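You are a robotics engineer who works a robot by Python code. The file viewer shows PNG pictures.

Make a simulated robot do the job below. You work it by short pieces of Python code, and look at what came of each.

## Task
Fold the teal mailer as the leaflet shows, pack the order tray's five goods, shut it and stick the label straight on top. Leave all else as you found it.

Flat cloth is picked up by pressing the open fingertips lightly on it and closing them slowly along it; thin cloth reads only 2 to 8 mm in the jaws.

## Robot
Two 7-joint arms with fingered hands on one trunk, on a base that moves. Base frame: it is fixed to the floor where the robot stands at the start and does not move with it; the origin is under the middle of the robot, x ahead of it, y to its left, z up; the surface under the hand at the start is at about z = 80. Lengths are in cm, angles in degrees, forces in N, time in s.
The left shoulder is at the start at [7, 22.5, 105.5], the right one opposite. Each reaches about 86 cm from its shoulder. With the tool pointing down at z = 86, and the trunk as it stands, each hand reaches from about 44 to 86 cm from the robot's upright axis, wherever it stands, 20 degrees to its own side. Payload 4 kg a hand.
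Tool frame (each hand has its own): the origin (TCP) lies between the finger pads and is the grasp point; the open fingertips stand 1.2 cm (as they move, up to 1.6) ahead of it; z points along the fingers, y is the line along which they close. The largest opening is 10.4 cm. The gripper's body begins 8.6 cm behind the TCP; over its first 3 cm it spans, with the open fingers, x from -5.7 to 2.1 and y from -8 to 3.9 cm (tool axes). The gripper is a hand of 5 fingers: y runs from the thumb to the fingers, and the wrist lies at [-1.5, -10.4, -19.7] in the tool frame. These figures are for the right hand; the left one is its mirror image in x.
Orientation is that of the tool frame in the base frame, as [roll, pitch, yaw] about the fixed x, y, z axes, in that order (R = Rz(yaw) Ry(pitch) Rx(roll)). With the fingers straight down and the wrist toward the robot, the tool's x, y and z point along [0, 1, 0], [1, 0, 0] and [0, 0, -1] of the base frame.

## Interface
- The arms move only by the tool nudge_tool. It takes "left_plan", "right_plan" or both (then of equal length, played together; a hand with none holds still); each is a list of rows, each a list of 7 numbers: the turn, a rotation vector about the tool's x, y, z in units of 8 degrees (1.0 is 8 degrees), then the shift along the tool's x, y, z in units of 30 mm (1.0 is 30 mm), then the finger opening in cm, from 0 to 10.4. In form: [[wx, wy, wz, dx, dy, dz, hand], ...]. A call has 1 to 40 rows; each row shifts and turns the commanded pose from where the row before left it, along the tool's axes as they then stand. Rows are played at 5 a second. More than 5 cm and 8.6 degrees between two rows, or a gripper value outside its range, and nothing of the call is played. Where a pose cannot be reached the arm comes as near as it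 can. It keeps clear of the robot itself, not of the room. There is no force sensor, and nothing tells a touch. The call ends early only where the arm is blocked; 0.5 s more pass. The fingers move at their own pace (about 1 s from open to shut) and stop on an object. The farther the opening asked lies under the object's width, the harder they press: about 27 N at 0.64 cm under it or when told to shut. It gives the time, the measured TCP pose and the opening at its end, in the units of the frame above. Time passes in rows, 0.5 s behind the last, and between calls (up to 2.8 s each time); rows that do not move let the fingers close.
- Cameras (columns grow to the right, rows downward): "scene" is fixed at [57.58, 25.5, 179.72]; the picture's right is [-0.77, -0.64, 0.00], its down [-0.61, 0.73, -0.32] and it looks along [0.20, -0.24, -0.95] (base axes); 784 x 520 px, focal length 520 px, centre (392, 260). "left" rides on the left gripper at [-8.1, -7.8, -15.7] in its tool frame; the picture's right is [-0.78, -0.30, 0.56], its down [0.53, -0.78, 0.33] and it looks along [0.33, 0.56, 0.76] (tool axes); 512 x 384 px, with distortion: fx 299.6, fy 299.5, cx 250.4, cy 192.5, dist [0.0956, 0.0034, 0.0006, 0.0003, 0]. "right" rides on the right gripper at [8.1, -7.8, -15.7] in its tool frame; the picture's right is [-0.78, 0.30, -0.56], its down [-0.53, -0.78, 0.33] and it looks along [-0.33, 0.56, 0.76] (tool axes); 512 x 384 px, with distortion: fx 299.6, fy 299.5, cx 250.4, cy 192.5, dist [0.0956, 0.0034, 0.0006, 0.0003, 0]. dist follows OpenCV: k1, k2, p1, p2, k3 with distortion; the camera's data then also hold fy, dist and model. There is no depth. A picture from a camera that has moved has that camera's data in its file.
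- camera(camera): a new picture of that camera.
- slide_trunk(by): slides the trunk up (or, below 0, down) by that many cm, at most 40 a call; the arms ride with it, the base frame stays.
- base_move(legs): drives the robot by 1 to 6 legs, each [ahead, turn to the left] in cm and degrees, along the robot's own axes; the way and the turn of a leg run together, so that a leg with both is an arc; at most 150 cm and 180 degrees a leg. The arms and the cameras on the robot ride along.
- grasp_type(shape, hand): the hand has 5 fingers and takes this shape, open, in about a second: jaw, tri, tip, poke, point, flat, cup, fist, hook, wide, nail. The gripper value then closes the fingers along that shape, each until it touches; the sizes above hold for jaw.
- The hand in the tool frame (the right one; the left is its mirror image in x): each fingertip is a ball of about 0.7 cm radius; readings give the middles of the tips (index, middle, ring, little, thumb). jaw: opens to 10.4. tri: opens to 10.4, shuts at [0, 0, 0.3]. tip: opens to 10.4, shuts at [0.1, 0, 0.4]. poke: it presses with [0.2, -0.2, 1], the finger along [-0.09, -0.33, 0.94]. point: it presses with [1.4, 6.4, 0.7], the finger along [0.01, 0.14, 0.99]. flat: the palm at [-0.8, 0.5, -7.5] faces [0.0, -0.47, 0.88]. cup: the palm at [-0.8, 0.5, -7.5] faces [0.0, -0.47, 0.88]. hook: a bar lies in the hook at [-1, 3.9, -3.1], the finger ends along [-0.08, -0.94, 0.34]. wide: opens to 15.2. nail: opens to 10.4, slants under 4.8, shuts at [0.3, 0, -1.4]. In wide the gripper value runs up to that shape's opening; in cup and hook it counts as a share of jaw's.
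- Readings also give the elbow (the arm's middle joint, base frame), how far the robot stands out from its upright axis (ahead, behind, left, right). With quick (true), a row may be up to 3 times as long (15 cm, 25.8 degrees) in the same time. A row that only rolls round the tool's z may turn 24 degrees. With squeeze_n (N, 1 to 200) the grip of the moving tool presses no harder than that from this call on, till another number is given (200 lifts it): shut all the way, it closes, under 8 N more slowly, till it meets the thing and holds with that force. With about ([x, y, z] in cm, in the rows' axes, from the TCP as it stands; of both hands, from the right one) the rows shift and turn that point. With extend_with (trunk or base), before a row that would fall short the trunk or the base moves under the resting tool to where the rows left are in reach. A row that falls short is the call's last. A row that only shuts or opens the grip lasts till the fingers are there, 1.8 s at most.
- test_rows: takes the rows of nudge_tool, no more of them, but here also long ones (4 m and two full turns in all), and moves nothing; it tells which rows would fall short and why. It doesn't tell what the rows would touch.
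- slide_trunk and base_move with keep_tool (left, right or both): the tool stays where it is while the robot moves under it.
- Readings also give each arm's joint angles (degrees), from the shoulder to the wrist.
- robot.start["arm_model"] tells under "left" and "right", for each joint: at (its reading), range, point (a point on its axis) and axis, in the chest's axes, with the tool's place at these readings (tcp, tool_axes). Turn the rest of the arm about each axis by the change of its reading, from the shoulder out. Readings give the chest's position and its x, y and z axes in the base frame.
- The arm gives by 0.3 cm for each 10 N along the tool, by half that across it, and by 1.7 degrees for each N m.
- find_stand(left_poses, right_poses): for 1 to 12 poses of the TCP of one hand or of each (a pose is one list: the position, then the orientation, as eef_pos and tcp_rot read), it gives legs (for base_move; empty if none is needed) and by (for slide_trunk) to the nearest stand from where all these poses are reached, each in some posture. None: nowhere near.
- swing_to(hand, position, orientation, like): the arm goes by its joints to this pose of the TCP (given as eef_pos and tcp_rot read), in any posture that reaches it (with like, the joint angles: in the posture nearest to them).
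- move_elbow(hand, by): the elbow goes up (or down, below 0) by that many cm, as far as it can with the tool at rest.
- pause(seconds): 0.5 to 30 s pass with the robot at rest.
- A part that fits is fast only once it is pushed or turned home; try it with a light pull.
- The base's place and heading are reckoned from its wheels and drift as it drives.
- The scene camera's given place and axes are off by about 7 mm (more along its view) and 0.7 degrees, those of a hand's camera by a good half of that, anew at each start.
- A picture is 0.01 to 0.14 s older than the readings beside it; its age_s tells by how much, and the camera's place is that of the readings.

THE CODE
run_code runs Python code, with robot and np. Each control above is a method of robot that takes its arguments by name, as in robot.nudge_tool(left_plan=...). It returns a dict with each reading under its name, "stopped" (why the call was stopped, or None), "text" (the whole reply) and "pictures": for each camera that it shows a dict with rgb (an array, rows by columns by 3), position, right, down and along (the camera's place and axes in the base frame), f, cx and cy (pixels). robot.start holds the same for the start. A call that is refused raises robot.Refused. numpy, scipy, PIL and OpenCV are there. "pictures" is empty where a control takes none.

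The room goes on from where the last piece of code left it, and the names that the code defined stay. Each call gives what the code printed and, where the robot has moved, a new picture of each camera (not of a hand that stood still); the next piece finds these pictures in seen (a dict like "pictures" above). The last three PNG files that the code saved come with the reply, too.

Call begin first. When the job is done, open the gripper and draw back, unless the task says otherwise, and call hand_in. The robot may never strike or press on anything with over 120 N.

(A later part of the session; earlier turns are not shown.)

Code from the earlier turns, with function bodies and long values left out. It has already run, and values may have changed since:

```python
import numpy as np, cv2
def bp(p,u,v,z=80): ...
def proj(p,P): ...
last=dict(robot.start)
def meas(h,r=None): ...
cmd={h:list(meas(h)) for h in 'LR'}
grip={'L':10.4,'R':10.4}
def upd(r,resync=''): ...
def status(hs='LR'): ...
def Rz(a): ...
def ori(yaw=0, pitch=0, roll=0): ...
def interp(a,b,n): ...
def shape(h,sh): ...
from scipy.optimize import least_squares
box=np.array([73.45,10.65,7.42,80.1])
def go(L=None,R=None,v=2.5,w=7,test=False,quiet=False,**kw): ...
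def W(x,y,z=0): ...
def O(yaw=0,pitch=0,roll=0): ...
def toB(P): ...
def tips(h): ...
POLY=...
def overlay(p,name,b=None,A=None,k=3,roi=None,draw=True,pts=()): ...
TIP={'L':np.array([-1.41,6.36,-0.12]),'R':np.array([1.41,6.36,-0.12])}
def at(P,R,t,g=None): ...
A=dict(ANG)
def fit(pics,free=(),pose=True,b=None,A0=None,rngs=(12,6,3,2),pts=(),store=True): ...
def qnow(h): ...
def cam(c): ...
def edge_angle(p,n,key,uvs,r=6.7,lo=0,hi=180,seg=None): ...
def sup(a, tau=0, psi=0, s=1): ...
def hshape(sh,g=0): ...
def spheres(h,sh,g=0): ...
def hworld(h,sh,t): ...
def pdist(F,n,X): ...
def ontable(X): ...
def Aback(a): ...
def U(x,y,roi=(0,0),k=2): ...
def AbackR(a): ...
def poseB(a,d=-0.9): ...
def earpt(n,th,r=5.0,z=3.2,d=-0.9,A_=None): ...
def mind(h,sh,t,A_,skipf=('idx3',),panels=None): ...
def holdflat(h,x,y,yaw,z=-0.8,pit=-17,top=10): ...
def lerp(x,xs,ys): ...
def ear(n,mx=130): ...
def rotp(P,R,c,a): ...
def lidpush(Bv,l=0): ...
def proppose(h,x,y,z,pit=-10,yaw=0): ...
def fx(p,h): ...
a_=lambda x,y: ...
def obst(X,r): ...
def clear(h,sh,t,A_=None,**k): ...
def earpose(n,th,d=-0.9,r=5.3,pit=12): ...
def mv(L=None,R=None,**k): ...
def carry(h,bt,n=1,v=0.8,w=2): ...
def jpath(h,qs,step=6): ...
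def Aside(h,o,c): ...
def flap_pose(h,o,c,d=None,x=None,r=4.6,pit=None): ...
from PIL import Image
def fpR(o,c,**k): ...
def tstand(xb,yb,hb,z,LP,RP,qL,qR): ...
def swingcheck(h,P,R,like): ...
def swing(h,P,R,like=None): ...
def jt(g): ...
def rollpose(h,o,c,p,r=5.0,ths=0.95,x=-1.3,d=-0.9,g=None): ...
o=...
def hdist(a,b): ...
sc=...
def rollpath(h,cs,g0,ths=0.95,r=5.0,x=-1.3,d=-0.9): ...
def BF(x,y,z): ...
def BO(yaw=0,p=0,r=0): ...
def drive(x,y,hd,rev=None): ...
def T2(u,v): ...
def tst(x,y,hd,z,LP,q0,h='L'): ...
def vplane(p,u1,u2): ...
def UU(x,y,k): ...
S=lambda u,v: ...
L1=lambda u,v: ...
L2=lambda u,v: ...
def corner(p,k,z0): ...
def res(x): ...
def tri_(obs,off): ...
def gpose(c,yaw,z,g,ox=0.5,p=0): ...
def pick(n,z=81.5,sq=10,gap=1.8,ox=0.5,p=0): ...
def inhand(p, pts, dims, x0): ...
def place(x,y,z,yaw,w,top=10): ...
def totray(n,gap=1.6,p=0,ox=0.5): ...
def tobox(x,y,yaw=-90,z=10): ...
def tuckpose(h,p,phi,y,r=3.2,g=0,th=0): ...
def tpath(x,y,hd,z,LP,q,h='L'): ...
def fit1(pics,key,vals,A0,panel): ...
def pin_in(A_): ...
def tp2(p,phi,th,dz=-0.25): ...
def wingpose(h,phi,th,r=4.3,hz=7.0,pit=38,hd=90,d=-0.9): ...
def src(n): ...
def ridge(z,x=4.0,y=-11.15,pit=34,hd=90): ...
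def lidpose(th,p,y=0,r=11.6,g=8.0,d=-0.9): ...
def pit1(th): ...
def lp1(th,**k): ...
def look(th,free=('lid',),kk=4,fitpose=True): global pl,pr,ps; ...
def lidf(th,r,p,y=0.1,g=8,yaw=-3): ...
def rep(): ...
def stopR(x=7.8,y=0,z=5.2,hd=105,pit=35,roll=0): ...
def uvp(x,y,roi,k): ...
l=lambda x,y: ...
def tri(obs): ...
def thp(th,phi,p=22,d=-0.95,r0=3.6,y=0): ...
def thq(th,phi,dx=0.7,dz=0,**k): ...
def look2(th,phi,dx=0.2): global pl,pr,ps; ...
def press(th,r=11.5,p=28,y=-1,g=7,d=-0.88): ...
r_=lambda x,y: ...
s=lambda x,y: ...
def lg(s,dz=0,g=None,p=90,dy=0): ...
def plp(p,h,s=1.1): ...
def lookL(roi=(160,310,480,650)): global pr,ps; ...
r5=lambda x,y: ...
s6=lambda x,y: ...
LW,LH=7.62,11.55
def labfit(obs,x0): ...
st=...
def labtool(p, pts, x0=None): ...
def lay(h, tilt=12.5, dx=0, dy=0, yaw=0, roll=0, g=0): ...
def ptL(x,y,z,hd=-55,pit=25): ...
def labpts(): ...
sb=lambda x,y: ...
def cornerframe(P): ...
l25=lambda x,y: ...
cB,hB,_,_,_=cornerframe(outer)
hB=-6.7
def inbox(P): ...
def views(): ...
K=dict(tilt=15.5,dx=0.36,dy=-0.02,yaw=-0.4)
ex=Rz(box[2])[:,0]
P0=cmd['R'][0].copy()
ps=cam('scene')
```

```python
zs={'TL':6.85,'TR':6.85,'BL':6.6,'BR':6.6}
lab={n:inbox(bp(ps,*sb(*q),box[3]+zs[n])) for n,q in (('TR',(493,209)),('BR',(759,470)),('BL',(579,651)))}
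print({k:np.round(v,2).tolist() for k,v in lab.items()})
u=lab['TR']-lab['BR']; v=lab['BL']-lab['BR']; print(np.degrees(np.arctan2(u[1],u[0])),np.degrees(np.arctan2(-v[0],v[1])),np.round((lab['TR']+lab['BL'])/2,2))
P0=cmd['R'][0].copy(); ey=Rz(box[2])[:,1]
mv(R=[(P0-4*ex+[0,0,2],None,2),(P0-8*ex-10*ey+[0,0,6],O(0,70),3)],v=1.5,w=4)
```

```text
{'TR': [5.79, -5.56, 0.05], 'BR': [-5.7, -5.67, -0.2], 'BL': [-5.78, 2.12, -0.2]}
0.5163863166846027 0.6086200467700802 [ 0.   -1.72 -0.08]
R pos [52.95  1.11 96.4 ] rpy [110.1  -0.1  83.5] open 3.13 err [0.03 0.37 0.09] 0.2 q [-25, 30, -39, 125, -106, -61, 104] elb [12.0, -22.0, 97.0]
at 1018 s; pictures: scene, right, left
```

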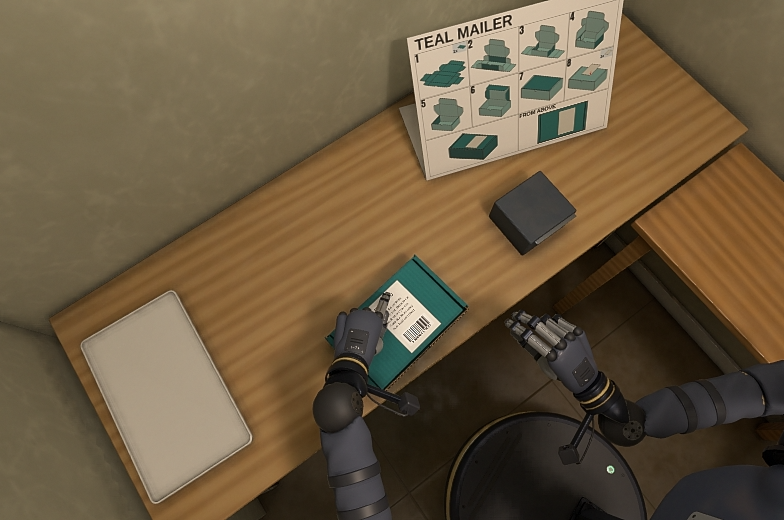

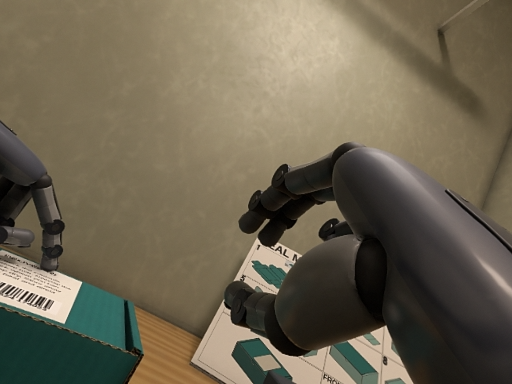

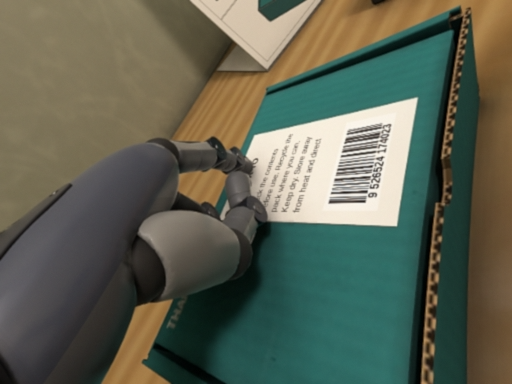

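```python
def zc_(x): return 7.55+(x-4.7)*0.028
def dab(x,y,d=0.9,hold=3):
    z=zc_(x); hi=ptL(x,y,z+0.9,pit=15); lo=ptL(x,y,z-d,pit=15)
    mv(L=[hi],v=1.0,quiet=True)
    go(L=[ptL(x,y,z+0.1,pit=15),lo]+[lo]*hold,v=0.3,quiet=True)
    e=meas('L')[0]-cmd['L'][0]; print((x,y),'tip',np.round(toB(tips('L')[0]),2),'err z %.2f'%e[2])
    go(L=[hi],v=0.5,quiet=True)
lo=ptL(4.75,-1.6,6.8,pit=15); go(L=[lo]*4,v=0.2,quiet=True); go(L=[ptL(4.75,-1.6,8.5,pit=15)],v=0.4,quiet=True)
dab(0.2,-1.45,1.1,5)
ps=cam('scene'); pr=cam('right'); pl=cam('left'); views()
```

```text
(0.2, -1.45) tip [ 0.36 -1.73  7.32] err z 0.73
s.png roi (315, 245, 485, 410) k 6
l.png roi (180, 0, 472, 250) k 4
r.png roi (40, 140, 340, 384) k 4
Ltip [-0.17 -0.96  7.84] [-1.36, 5.63, 0.22]
at 1027 s; pictures: scene, left, s.png, l.png, r.png
```

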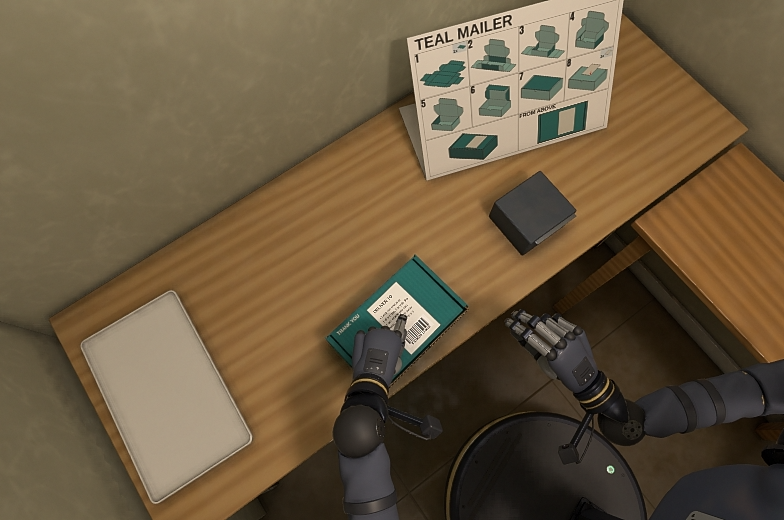

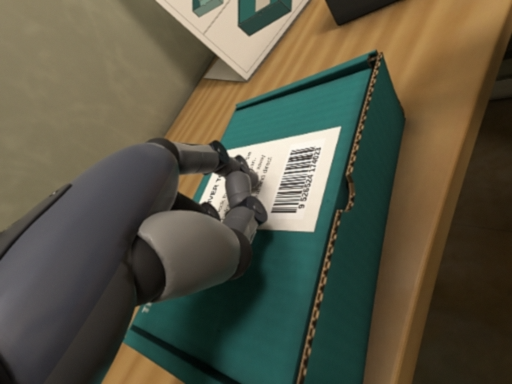

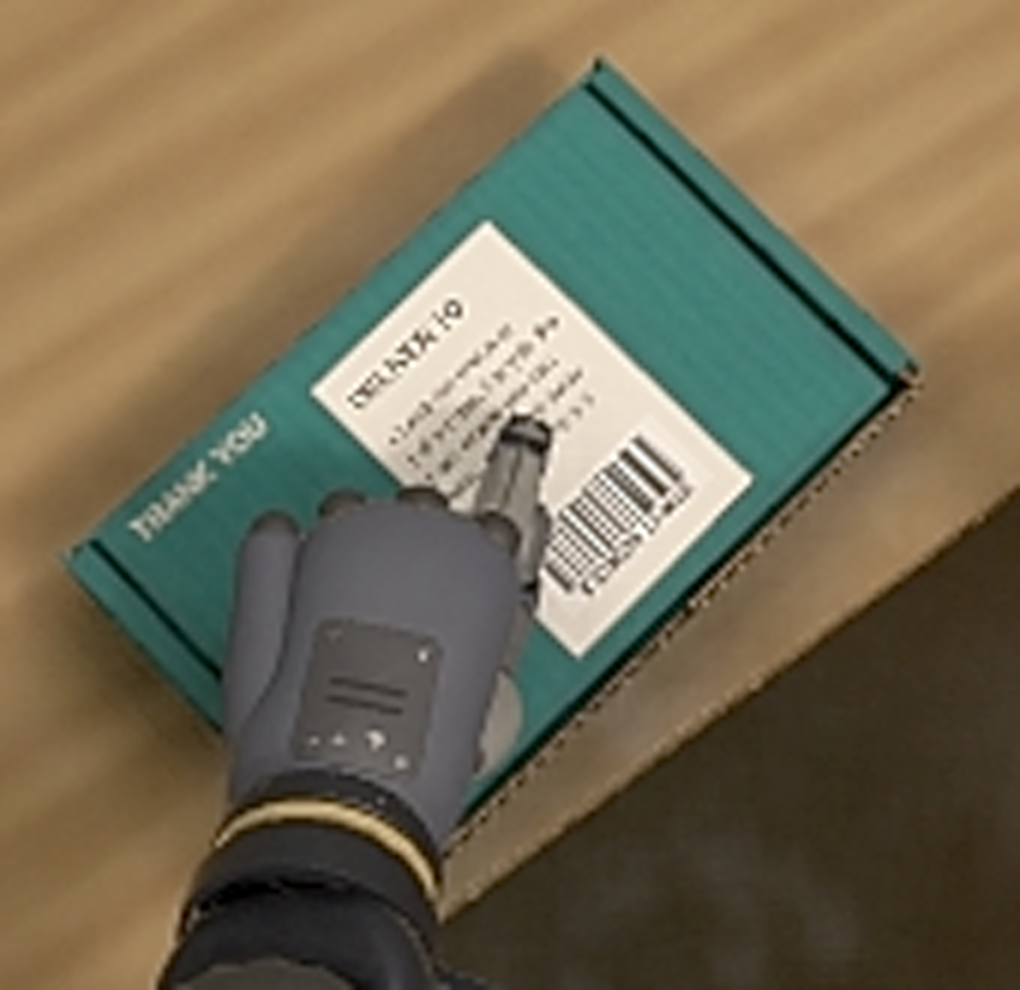

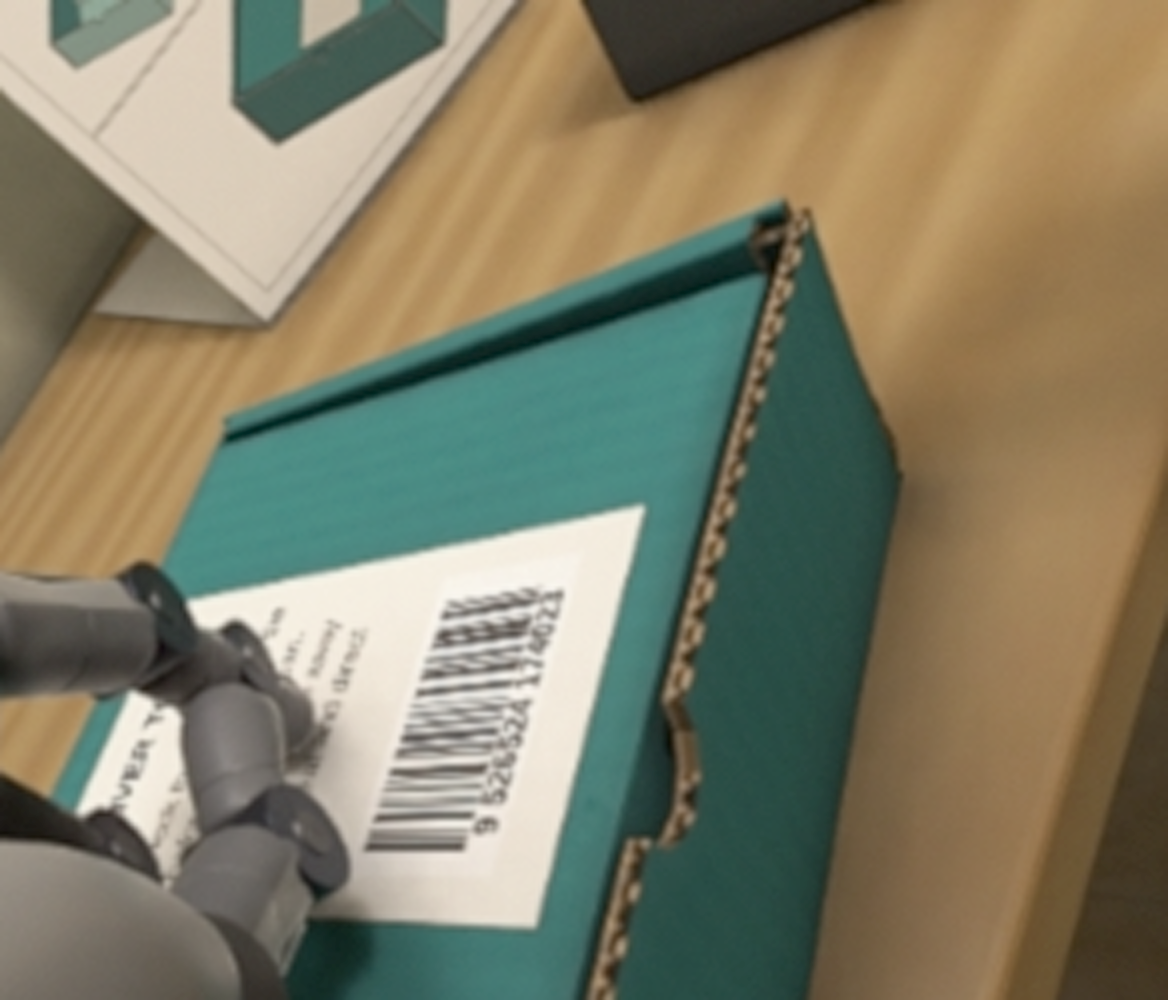

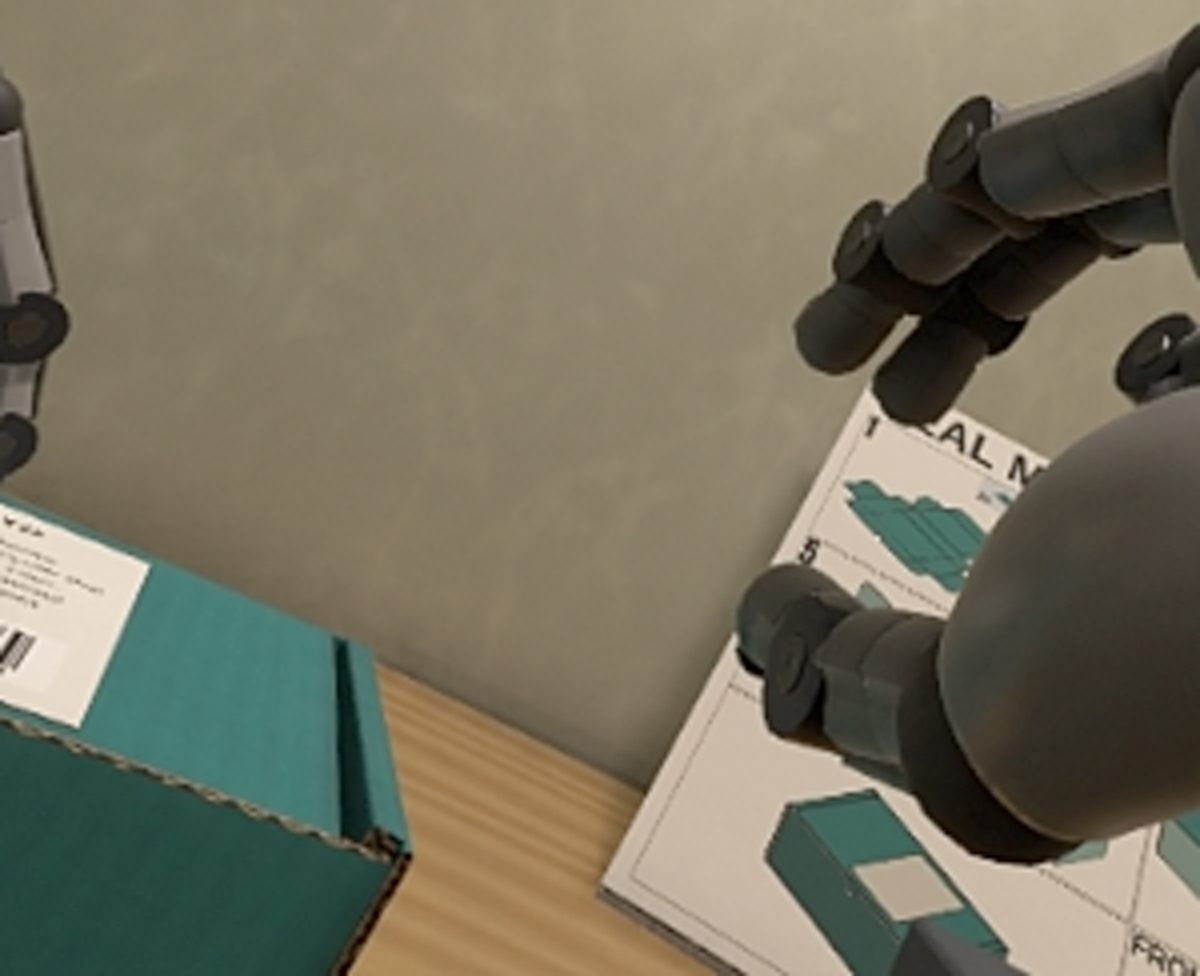

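```python
def labmeas(p=None,show=False):
    p=p or cam('scene')
    # fit the label outline by edges in the scene picture
    g=p['rgb'].astype(float); red=g[...,0]
    from scipy.ndimage import map_coordinates
    def w(x,y): 
        P=cB+Rz(hB)@np.array([x,y,0]); P[2]=box[3]+6.72+0.022*x; return P
    x=labmeas.x.copy()
    for it in range(3):
        Rr=Rz(x[2])[:2,:2]; obs=[]
        for (a,b_,n) in (((LH/2,-LW/2),(LH/2,LW/2),(1,0)),((-LH/2,-LW/2),(-LH/2,LW/2),(-1,0)),((-LH/2,LW/2),(LH/2,LW/2),(0,1)),((-LH/2,-LW/2),(LH/2,-LW/2),(0,-1))):
            for t_ in np.linspace(0.08,0.92,22):
                q=x[:2]+Rr@(np.array(a)*(1-t_)+np.array(b_)*t_); nn=Rr@np.array(n); ds=np.linspace(-0.55,0.55,23)
                uv=proj(p,np.array([w(*(q+d*nn)) for d in ds])); v=map_coordinates(red,[uv[:,1],uv[:,0]],order=1); gg=map_coordinates(g[...,1],[uv[:,1],uv[:,0]],order=1)
                if v[:3].mean()>150 and v[-3:].mean()<80 and (gg[-3:]-v[-3:]).mean()>25:
                    m=(v[:3].mean()+v[-3:].mean())/2; i=np.where((v[:-1]>=m)&(v[1:]<m))[0]
                    if len(i)==1: i=i[0]; d=ds[i]+(ds[1]-ds[0])*(v[i]-m)/(v[i]-v[i+1]); obs.append((q+d*nn,np.array(n)))
        def res(x):
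            Rr=Rz(x[2])[:2,:2]; return np.array([((Rr.T@(q-x[:2]))@n)-(LH/2 if n[0] else LW/2)-x[3] for q,n in obs]+[0.3*x[3]])
        x=least_squares(res,x,loss='soft_l1',f_scale=0.05).x
    labmeas.x=x; print('label centre %.2f %.2f yaw %.2f  (grow %.2f, %d pts)'%(*x,len(obs))); return x
labmeas.x=np.array([-0.1,-1.4,0.5,0])
labmeas(ps); print(grip)
mv(L=[ptL(0.2,-1.45,9.2,pit=15)],quiet=True)
for i in range(3):
    upd(robot.pause(seconds=0.7)); print(last['left_fingertips'][0],last['left_opening'])
labmeas();
```

```text
label centre -0.12 -1.46 yaw 1.07  (grow -0.02, 75 pts)
{'L': np.float64(0.01), 'R': np.float64(3.0)}
[-1.42, 6.18, -0.02] 0.0
[-1.42, 6.18, -0.02] 0.0
[-1.42, 6.18, -0.02] 0.0
label centre -0.12 -1.47 yaw 1.05  (grow -0.02, 74 pts)
at 1030 s; pictures: scene, left
```

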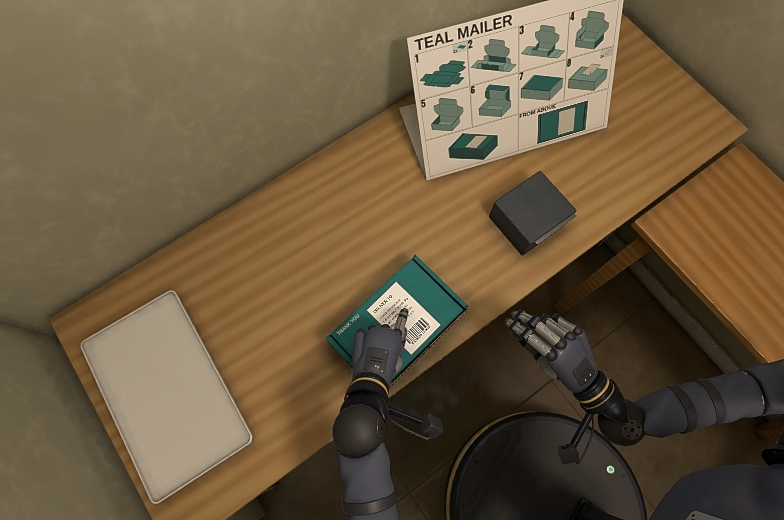

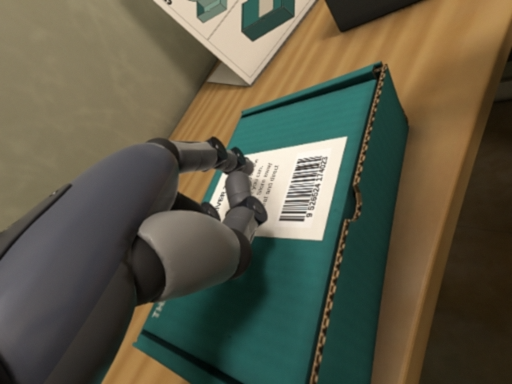

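```python
def drag(x,y,dx,dy,d=0.3,v=0.12):
    z=zc_(x)-0.08
    mv(L=[ptL(x,y,z+0.6,pit=15)],v=0.8,quiet=True)
    go(L=[ptL(x,y,z-d,pit=15)]*2,v=0.15,quiet=True); t0=toB(tips('L')[0]); e=meas('L')[0]-cmd['L'][0]
    go(L=[ptL(x+dx,y+dy,z-d,pit=15)]*2,v=v,quiet=True); t1=toB(tips('L')[0]); print('tip',np.round(t0,2),'->',np.round(t1,2),'ez %.2f'%e[2])
    labmeas()
    go(L=[ptL(x+dx,y+dy,z+0.3,pit=15),ptL(x+dx,y+dy,z+1.5,pit=15)],v=0.4,quiet=True)
    labmeas()
def boxmeas():
    return fit([cam('scene')],store=False,rngs=(3,2))[0]
boxmeas(); drag(0.8,-1.2,0.12,-0.55); boxmeas()
```

```text
box [69.52 10.49 -6.25 80.05] {} rms 0.58 {'floor': 21, 'F': 39, 'B': 18, 'lid': 17, 'eFR': 5, 'oL': 8, 'oR': 9, 'rR': 3}
tip [ 0.99 -1.29  7.33] -> [ 1.01 -1.59  7.25] ez 0.28
label centre -0.11 -1.50 yaw 1.00  (grow -0.02, 74 pts)
label centre -0.11 -1.50 yaw 1.00  (grow -0.03, 73 pts)
box [69.55 10.51 -6.39 80.05] {} rms 0.55 {'floor': 22, 'F': 41, 'B': 18, 'lid': 17, 'eFR': 5, 'oL': 8, 'oR': 5}
at 1035 s; pictures: scene, left
```

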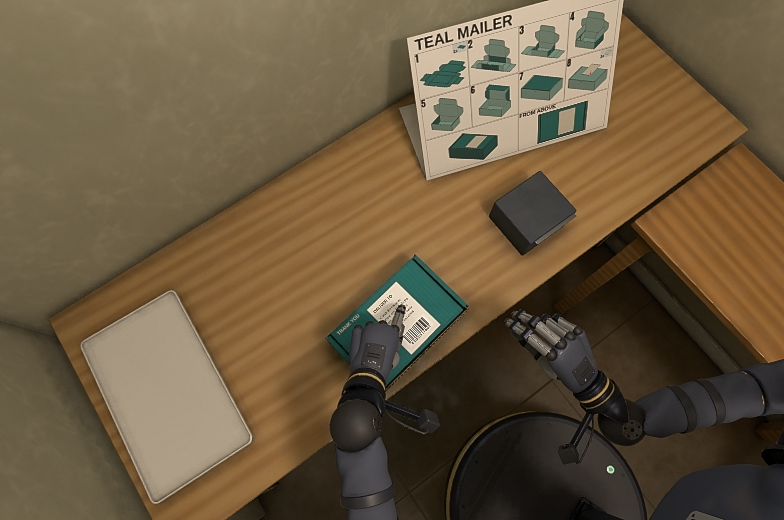

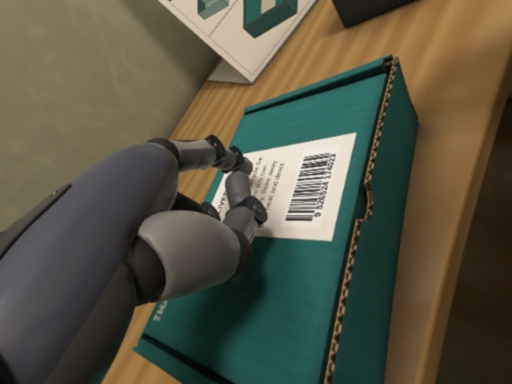

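```python
drag(0.8,-0.6,0.2,-1.2,d=0.55); boxmeas(); print(last['left_fingertips'][0])
ps=cam('scene'); overlay(ps,'s.png',A=A,k=6,roi=(315,245,485,410),draw=False);
```

```text
tip [ 0.92 -0.75  7.33] -> [ 1.22 -1.8   7.33] ez 0.50
label centre -0.05 -1.66 yaw 0.91  (grow -0.02, 75 pts)
label centre -0.04 -1.68 yaw 0.95  (grow -0.03, 73 pts)
box [69.62 10.36 -6.69 80.05] {} rms 0.65 {'floor': 22, 'F': 40, 'B': 18, 'lid': 17, 'eFR': 5, 'oL': 8, 'oR': 5}
[-1.39, 6.21, 0.02]
s.png roi (315, 245, 485, 410) k 6
at 1042 s; pictures: scene, s.png
```

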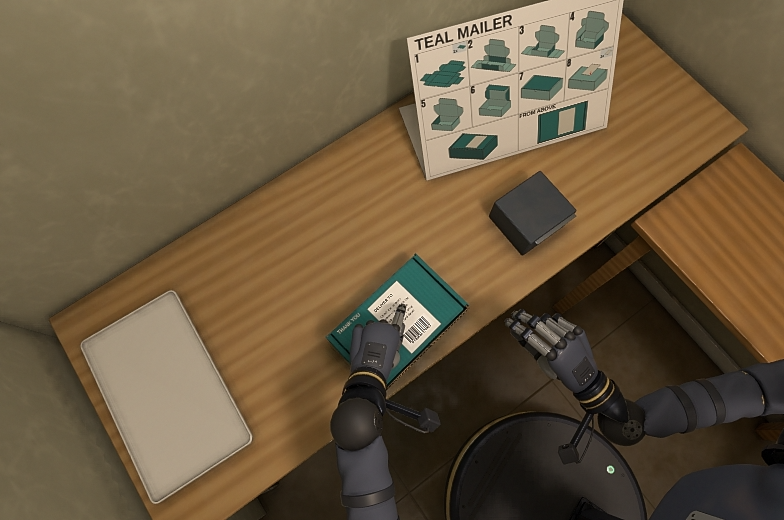

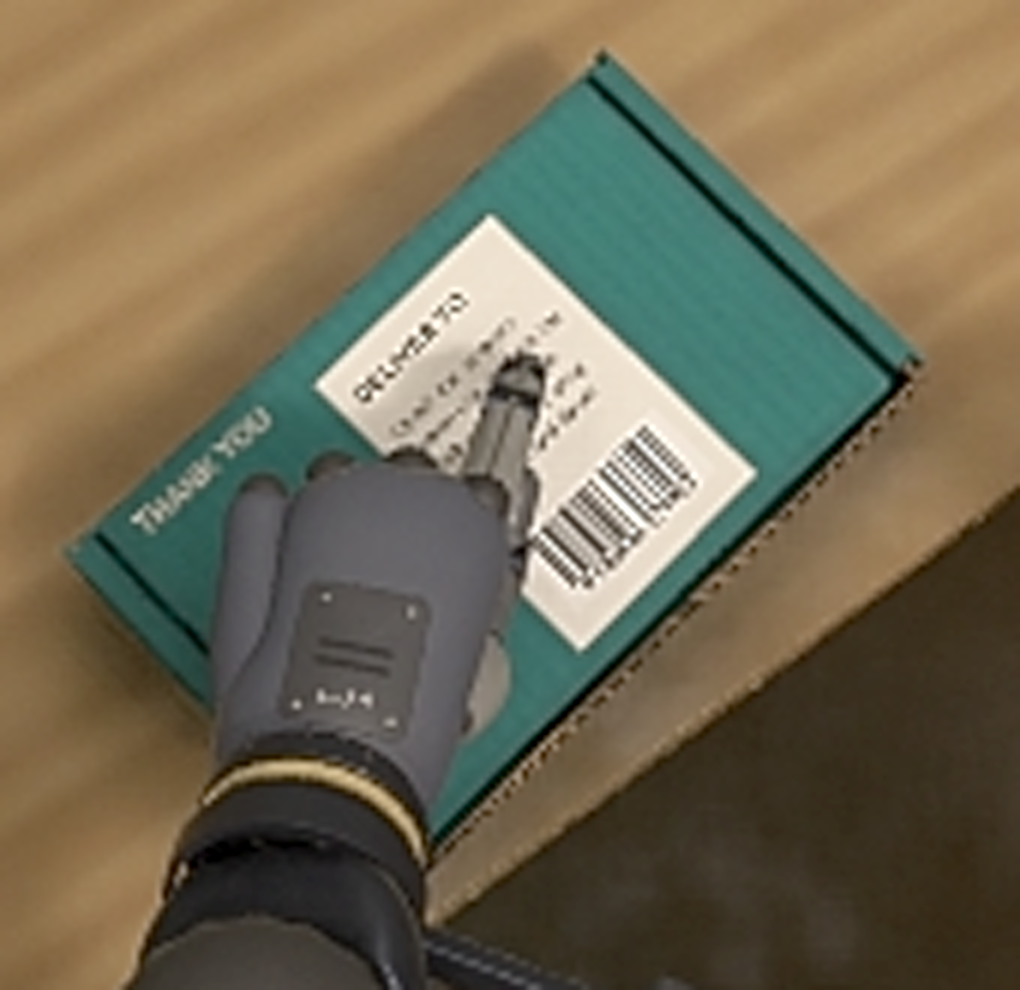

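```python
def dab2(x,y,d=0.85):
    z=zc_(x)-0.08; hi=ptL(x,y,z+1.0,pit=15); lo=ptL(x,y,z-d,pit=15)
    mv(L=[hi],v=1.0,quiet=True)
    go(L=[lo,lo,lo],v=0.4,quiet=True); e=meas('L')[0]-cmd['L'][0]; tp=toB(tips('L')[0])
    go(L=[ptL(x+0.15,y-0.2,z+1.3,pit=15)],v=0.8,quiet=True); print((x,y),np.round(tp,1),'ez %.2f'%e[2])
for x,y in ((4.6,-4.0),(4.6,1.2),(1.6,1.2),(1.6,-4.0),(-1.5,-4.0),(-1.5,1.2)): dab2(x,y)
labmeas(); boxmeas()
for x,y in ((-4.5,1.2),(-4.5,-1.4),(-4.5,-4.0),(-2,-1.4),(2.3,-1.4)): dab2(x,y)
labmeas(); boxmeas()
mv(L=[ptL(2,0,12,pit=15),ptL(0,14,16,hd=-35,pit=20)],v=1.5)
ps=cam('scene'); pl=cam('left'); overlay(ps,'s.png',A=A,k=6,roi=(315,245,485,410),draw=False); overlay(pl,'l.png',k=2.5,draw=False);
```

```text
(4.6, -4.0) [ 4.9 -4.3  7.5] ez 0.76
(4.6, 1.2) [4.7 1.1 7.4] ez 0.66
(1.6, 1.2) [1.7 1.  7.3] ez 0.61
(1.6, -4.0) [ 1.8 -4.1  7.5] ez 0.67
(-1.5, -4.0) [-1.4 -4.1  7.4] ez 0.63
(-1.5, 1.2) [-1.3  1.1  7.2] ez 0.51
label centre -0.04 -1.69 yaw 1.02  (grow -0.02, 81 pts)
box [69.61 10.31 -6.44 80.05] {} rms 0.64 {'floor': 18, 'F': 37, 'B': 18, 'lid': 17, 'eFR': 5, 'oL': 7, 'oR': 5}
(-4.5, 1.2) [-4.5  0.9  7.1] ez 0.54
(-4.5, -1.4) [-4.5 -1.5  7.2] ez 0.46
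(-4.5, -4.0) [-4.5 -4.2  7. ] ez 0.42
(-2, -1.4) [-2.  -1.5  7.3] ez 0.58
(2.3, -1.4) [ 2.3 -1.5  7.3] ez 0.53
label centre 0.04 -1.80 yaw 0.91  (grow -0.02, 75 pts)
box [69.67 10.17 -6.46 80.05] {} rms 0.61 {'floor': 20, 'F': 40, 'B': 18, 'lid': 17, 'eFR': 4, 'oL': 6, 'oR': 5}
L pos [67.53 29.41 93.79] rpy [160.2   0.1  48.4] open 9.6 err [-0.12 -0.09 -0.06] 0.2 q [28, 35, -35, 107, 52, -51, -6] elb [31.0, 58.0, 101.0]
s.png roi (315, 245, 485, 410) k 6
l.png roi (0, 0, 512, 384) k 2.5
at 1092 s; pictures: scene, left, s.png, l.png
```

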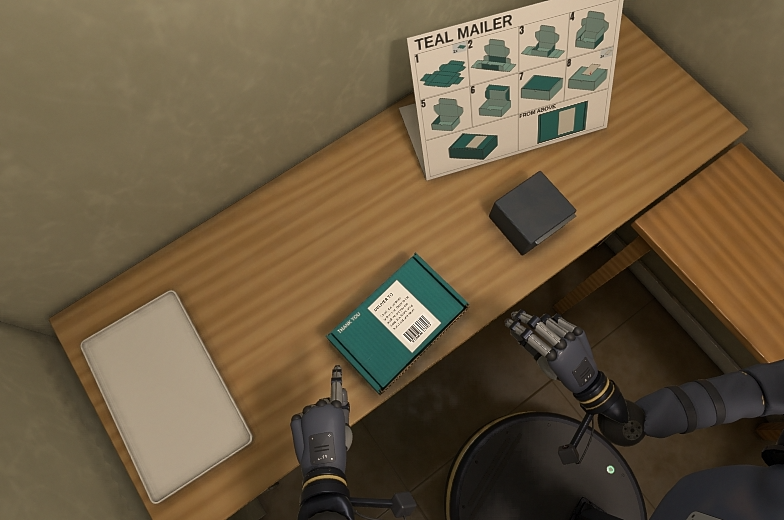

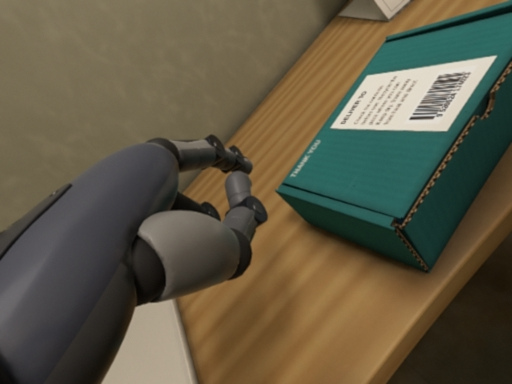

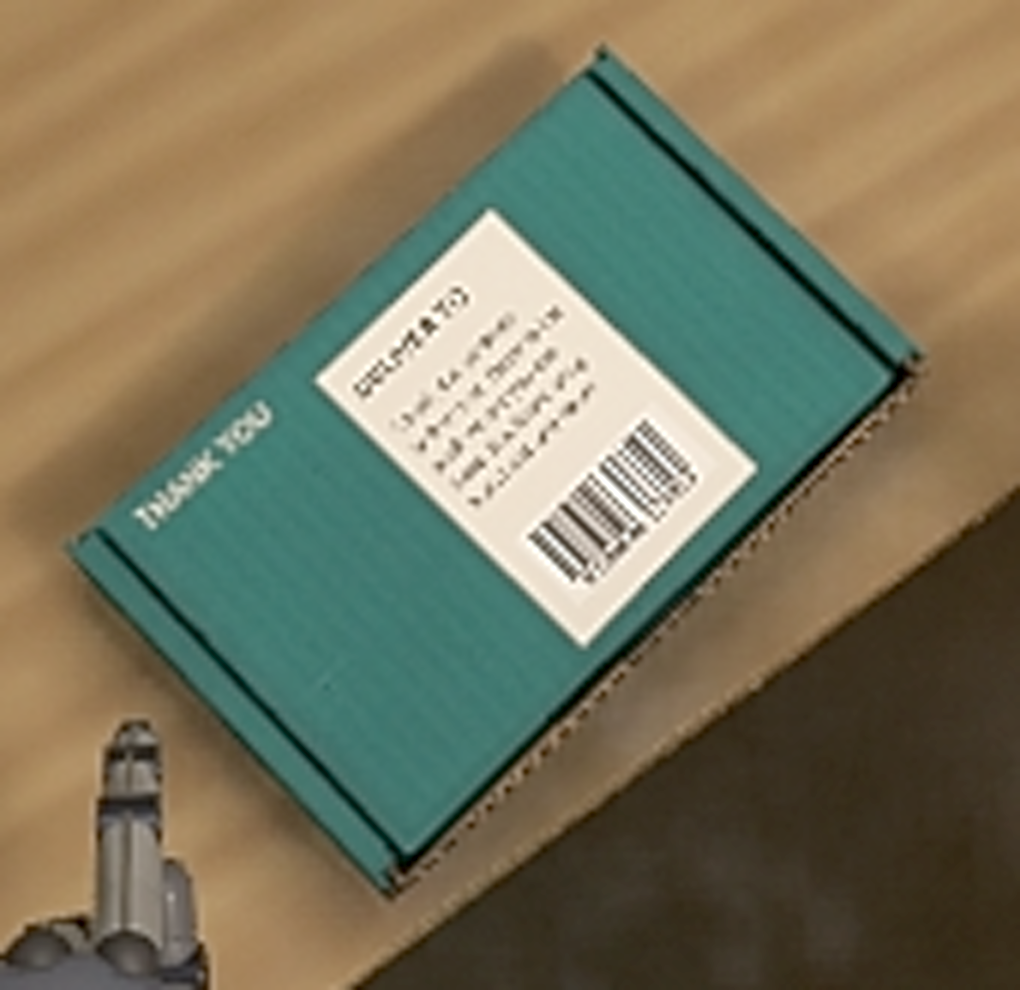

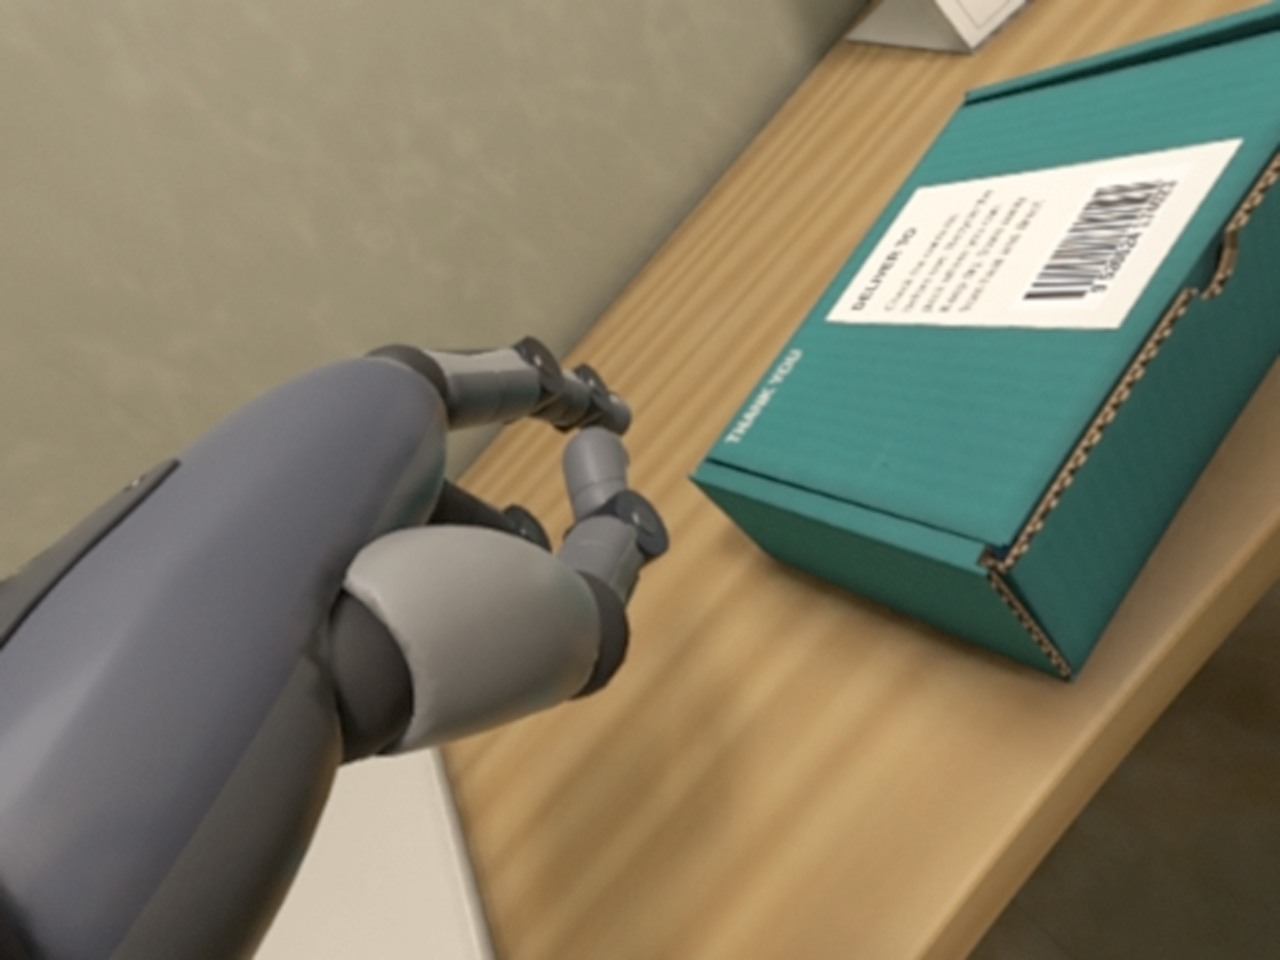

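```python
box[:3]=[69.67,10.3,-6.5]
def ptF(x,y,z,hd=0,pit=30): return at(W(x,y,z),O(hd,pit),TIP['L'])
PF=[ptF(-11,9,13,hd=-10,pit=25),ptF(-10.5,2,6),ptF(-9,2,3.3)]
prev=(cmd['L'][0],cmd['L'][1],0)
for t in PF:
    t=(t[0],t[1],0); print([mind('L','point',u,A,skipf=()) for u in interp(prev,t,3)]); prev=t
clear('L','point',ptF(-4,2,3.3),A,thr=1.2,skip=tuple(POLY))
mv(R=[(np.array([52,-14,101]),ori(-10,60),5)],v=2,w=4)
mv(L=PF,v=1.5,w=5)
mv(L=[ptF(-4,2,3.3)],v=0.3)
mv(L=[ptF(-7,2,4),ptF(-12,8,12,hd=-5,pit=25)],v=1.2)
ps=cam('scene'); pl=cam('left'); overlay(ps,'s.png',A=A,k=6,roi=(305,235,475,400),draw=False); overlay(pl,'l.png',k=2.5,draw=False);
```

```text
[(np.float64(7.4), 'rL:idx3'), (np.float64(6.4), 'rL:idx3'), (np.float64(6.5), 'F:idx3')]
[(np.float64(4.4), 'F:idx3'), (np.float64(2.8), 'F:idx3'), (np.float64(2.3), 'F:idx3')]
[(np.float64(1.9), 'F:idx3'), (np.float64(1.4), 'F:idx3'), (np.float64(1.0), 'F:idx3')]
 L 
R pos [ 52.08 -13.87 101.03] rpy [120.3  -0.1  80.4] open 4.89 err [0.08 0.13 0.03] 0.5 q [-51, 57, -8, 142, -79, -63, 109] elb [10.0, -34.0, 111.0]
L pos [55.52 15.33 79.92] rpy [150.   -0.2  83.7] open 9.6 err [-0.19  0.05 -0.24] 0.3 q [-7, 6, -49, 104, -54, -47, 59] elb [15.0, 41.0, 91.0]
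L pos [60.61 14.73 79.99] rpy [150.   -0.2  83.7] open 9.6 err [-0.07  0.01 -0.17] 0.3 q [0, 3, -47, 97, -49, -45, 56] elb [19.0, 39.0, 91.0]
L pos [53.22 22.11 88.93] rpy [155.3  -0.1  78.8] open 0.0 err [-0.13  0.03 -0.41] 0.4 q [-4, 20, -46, 130, -26, -62, 39] elb [16.0, 49.0, 93.0]
s.png roi (305, 235, 475, 400) k 6
l.png roi (0, 0, 512, 384) k 2.5
at 1106 s; pictures: scene, right, left, s.png, l.png
```

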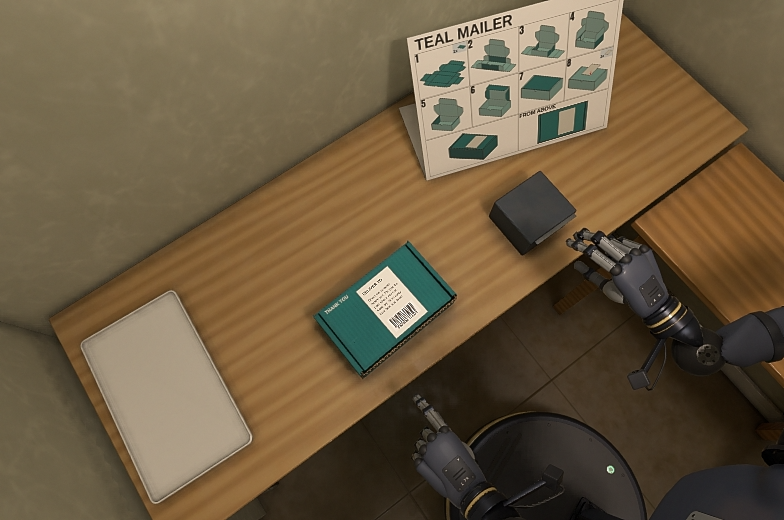

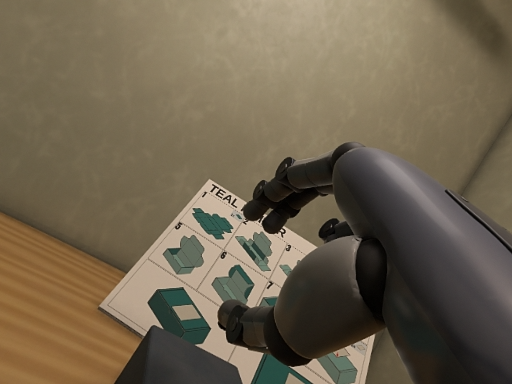

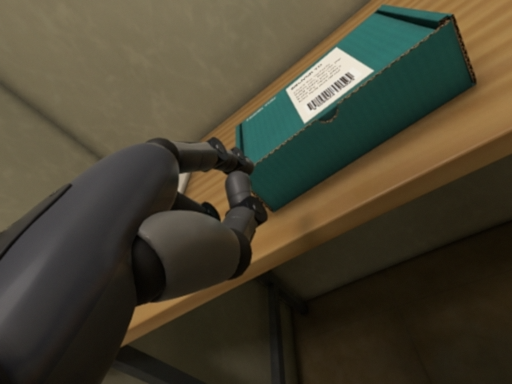

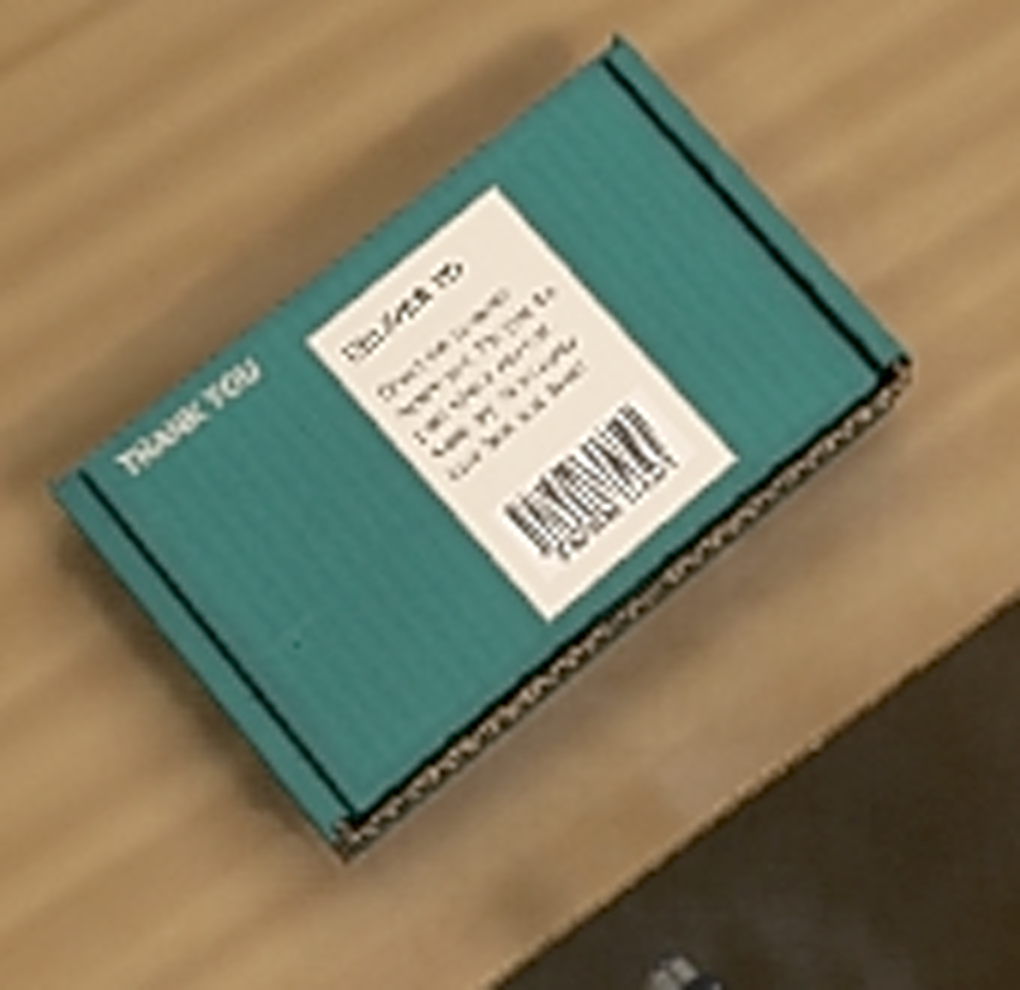

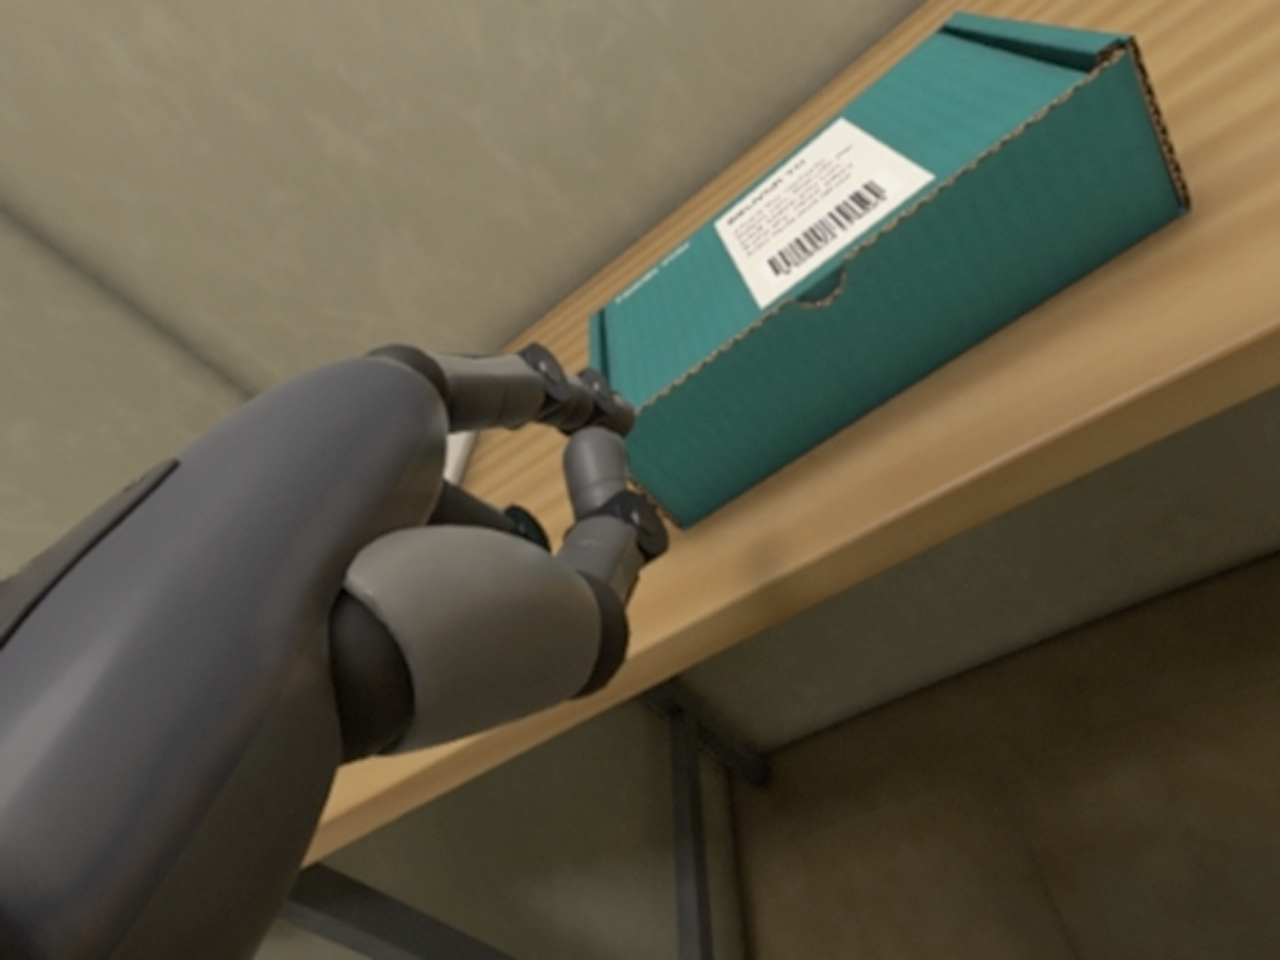

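```python
mv(L=[(cmd['L'][0]+[-2,6,8],None,None)],R=[(cmd['R'][0]+[-1,0,0],None,None)],v=1.5)
shape('L','jaw'); shape('R','jaw')
go(L=[(None,None,10)]*3,R=[(None,None,10)]*3,squeeze_n=200,quiet=True)
upd(robot.base_move(legs=[[-8,0]]),'LR')
p0=cam('scene'); upd(robot.pause(seconds=15)); ps=cam('scene')
print('change over 15 s in the box area',np.abs(ps['rgb'][235:385,305:465].astype(int)-p0['rgb'][235:385,305:465]).mean())
sc=lambda x,y:uvp(x,y,(305,235),6)
o=[bp(ps,*sc(*q),box[3]+6.8) for q in ((46,487),(617,33),(911,360),(337,850))]
lb=[bp(ps,*sc(*q),box[3]+z) for q,z in (((303,341),6.85),((497,183),6.85),((739,459),6.6),((549,623),6.6))]
co,ho1,ho2,_,_=cornerframe(o); cl,hl1,hl2,_,_=cornerframe(lb)
print('label vs box',np.round((cl-co)@Rz(ho1),2),'yaw',round((hl1+hl2-ho1-ho2)/2,1))
st=robot.start['pictures']['scene']['rgb']
Image.fromarray(np.vstack([st,ps['rgb']])).save('cmp.png')
overlay(ps,'s.png',A=A,k=6,roi=(305,235,475,400),draw=False); status()
```

```text
left hand would fall short: row 6, 7 (row 6: joint 4 at its end (1 is at the shoulder); short by 0.9 cm and 0.0 degrees; the last pose is in reach with the trunk moved by 5.0 cm; with extend_with the robot looks for a place from which the rows are in reach)
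left fingertips at the last pose, as now bent (base frame): [[56.4, 25.5, 99.7], [48.3, 29.5, 102.1], [48.2, 31.2, 102.4], [48.2, 32.4, 102.8], [52.4, 25.9, 100.9]]
right fingertips at the last pose, as now bent (base frame): [[53.1, -13.4, 103.6], [52.8, -15.2, 103.6], [45.5, -15.5, 103.2], [44.7, -16.5, 103.5], [49.6, -13.7, 98.0]]

Traceback (most recent call last):
  File "code253", line 2, in <module>
    mv(L=[(cmd['L'][0]+[-2,6,8],None,None)],R=[(cmd['R'][0]+[-1,0,0],None,None)],v=1.5)
    ~~^^^^^^^^^^^^^^^^^^^^^^^^^^^^^^^^^^^^^^^^^^^^^^^^^^^^^^^^^^^^^^^^^^^^^^^^^^^^^^^^^
  File "code72", line 6, in mv
    if not ok: print(f.getvalue()); raise RuntimeError('not in reach')
                                    ^^^^^^^^^^^^^^^^^^^^^^^^^^^^^^^^^^
RuntimeError: not in reach
at 1106 s; pictures: scene
```

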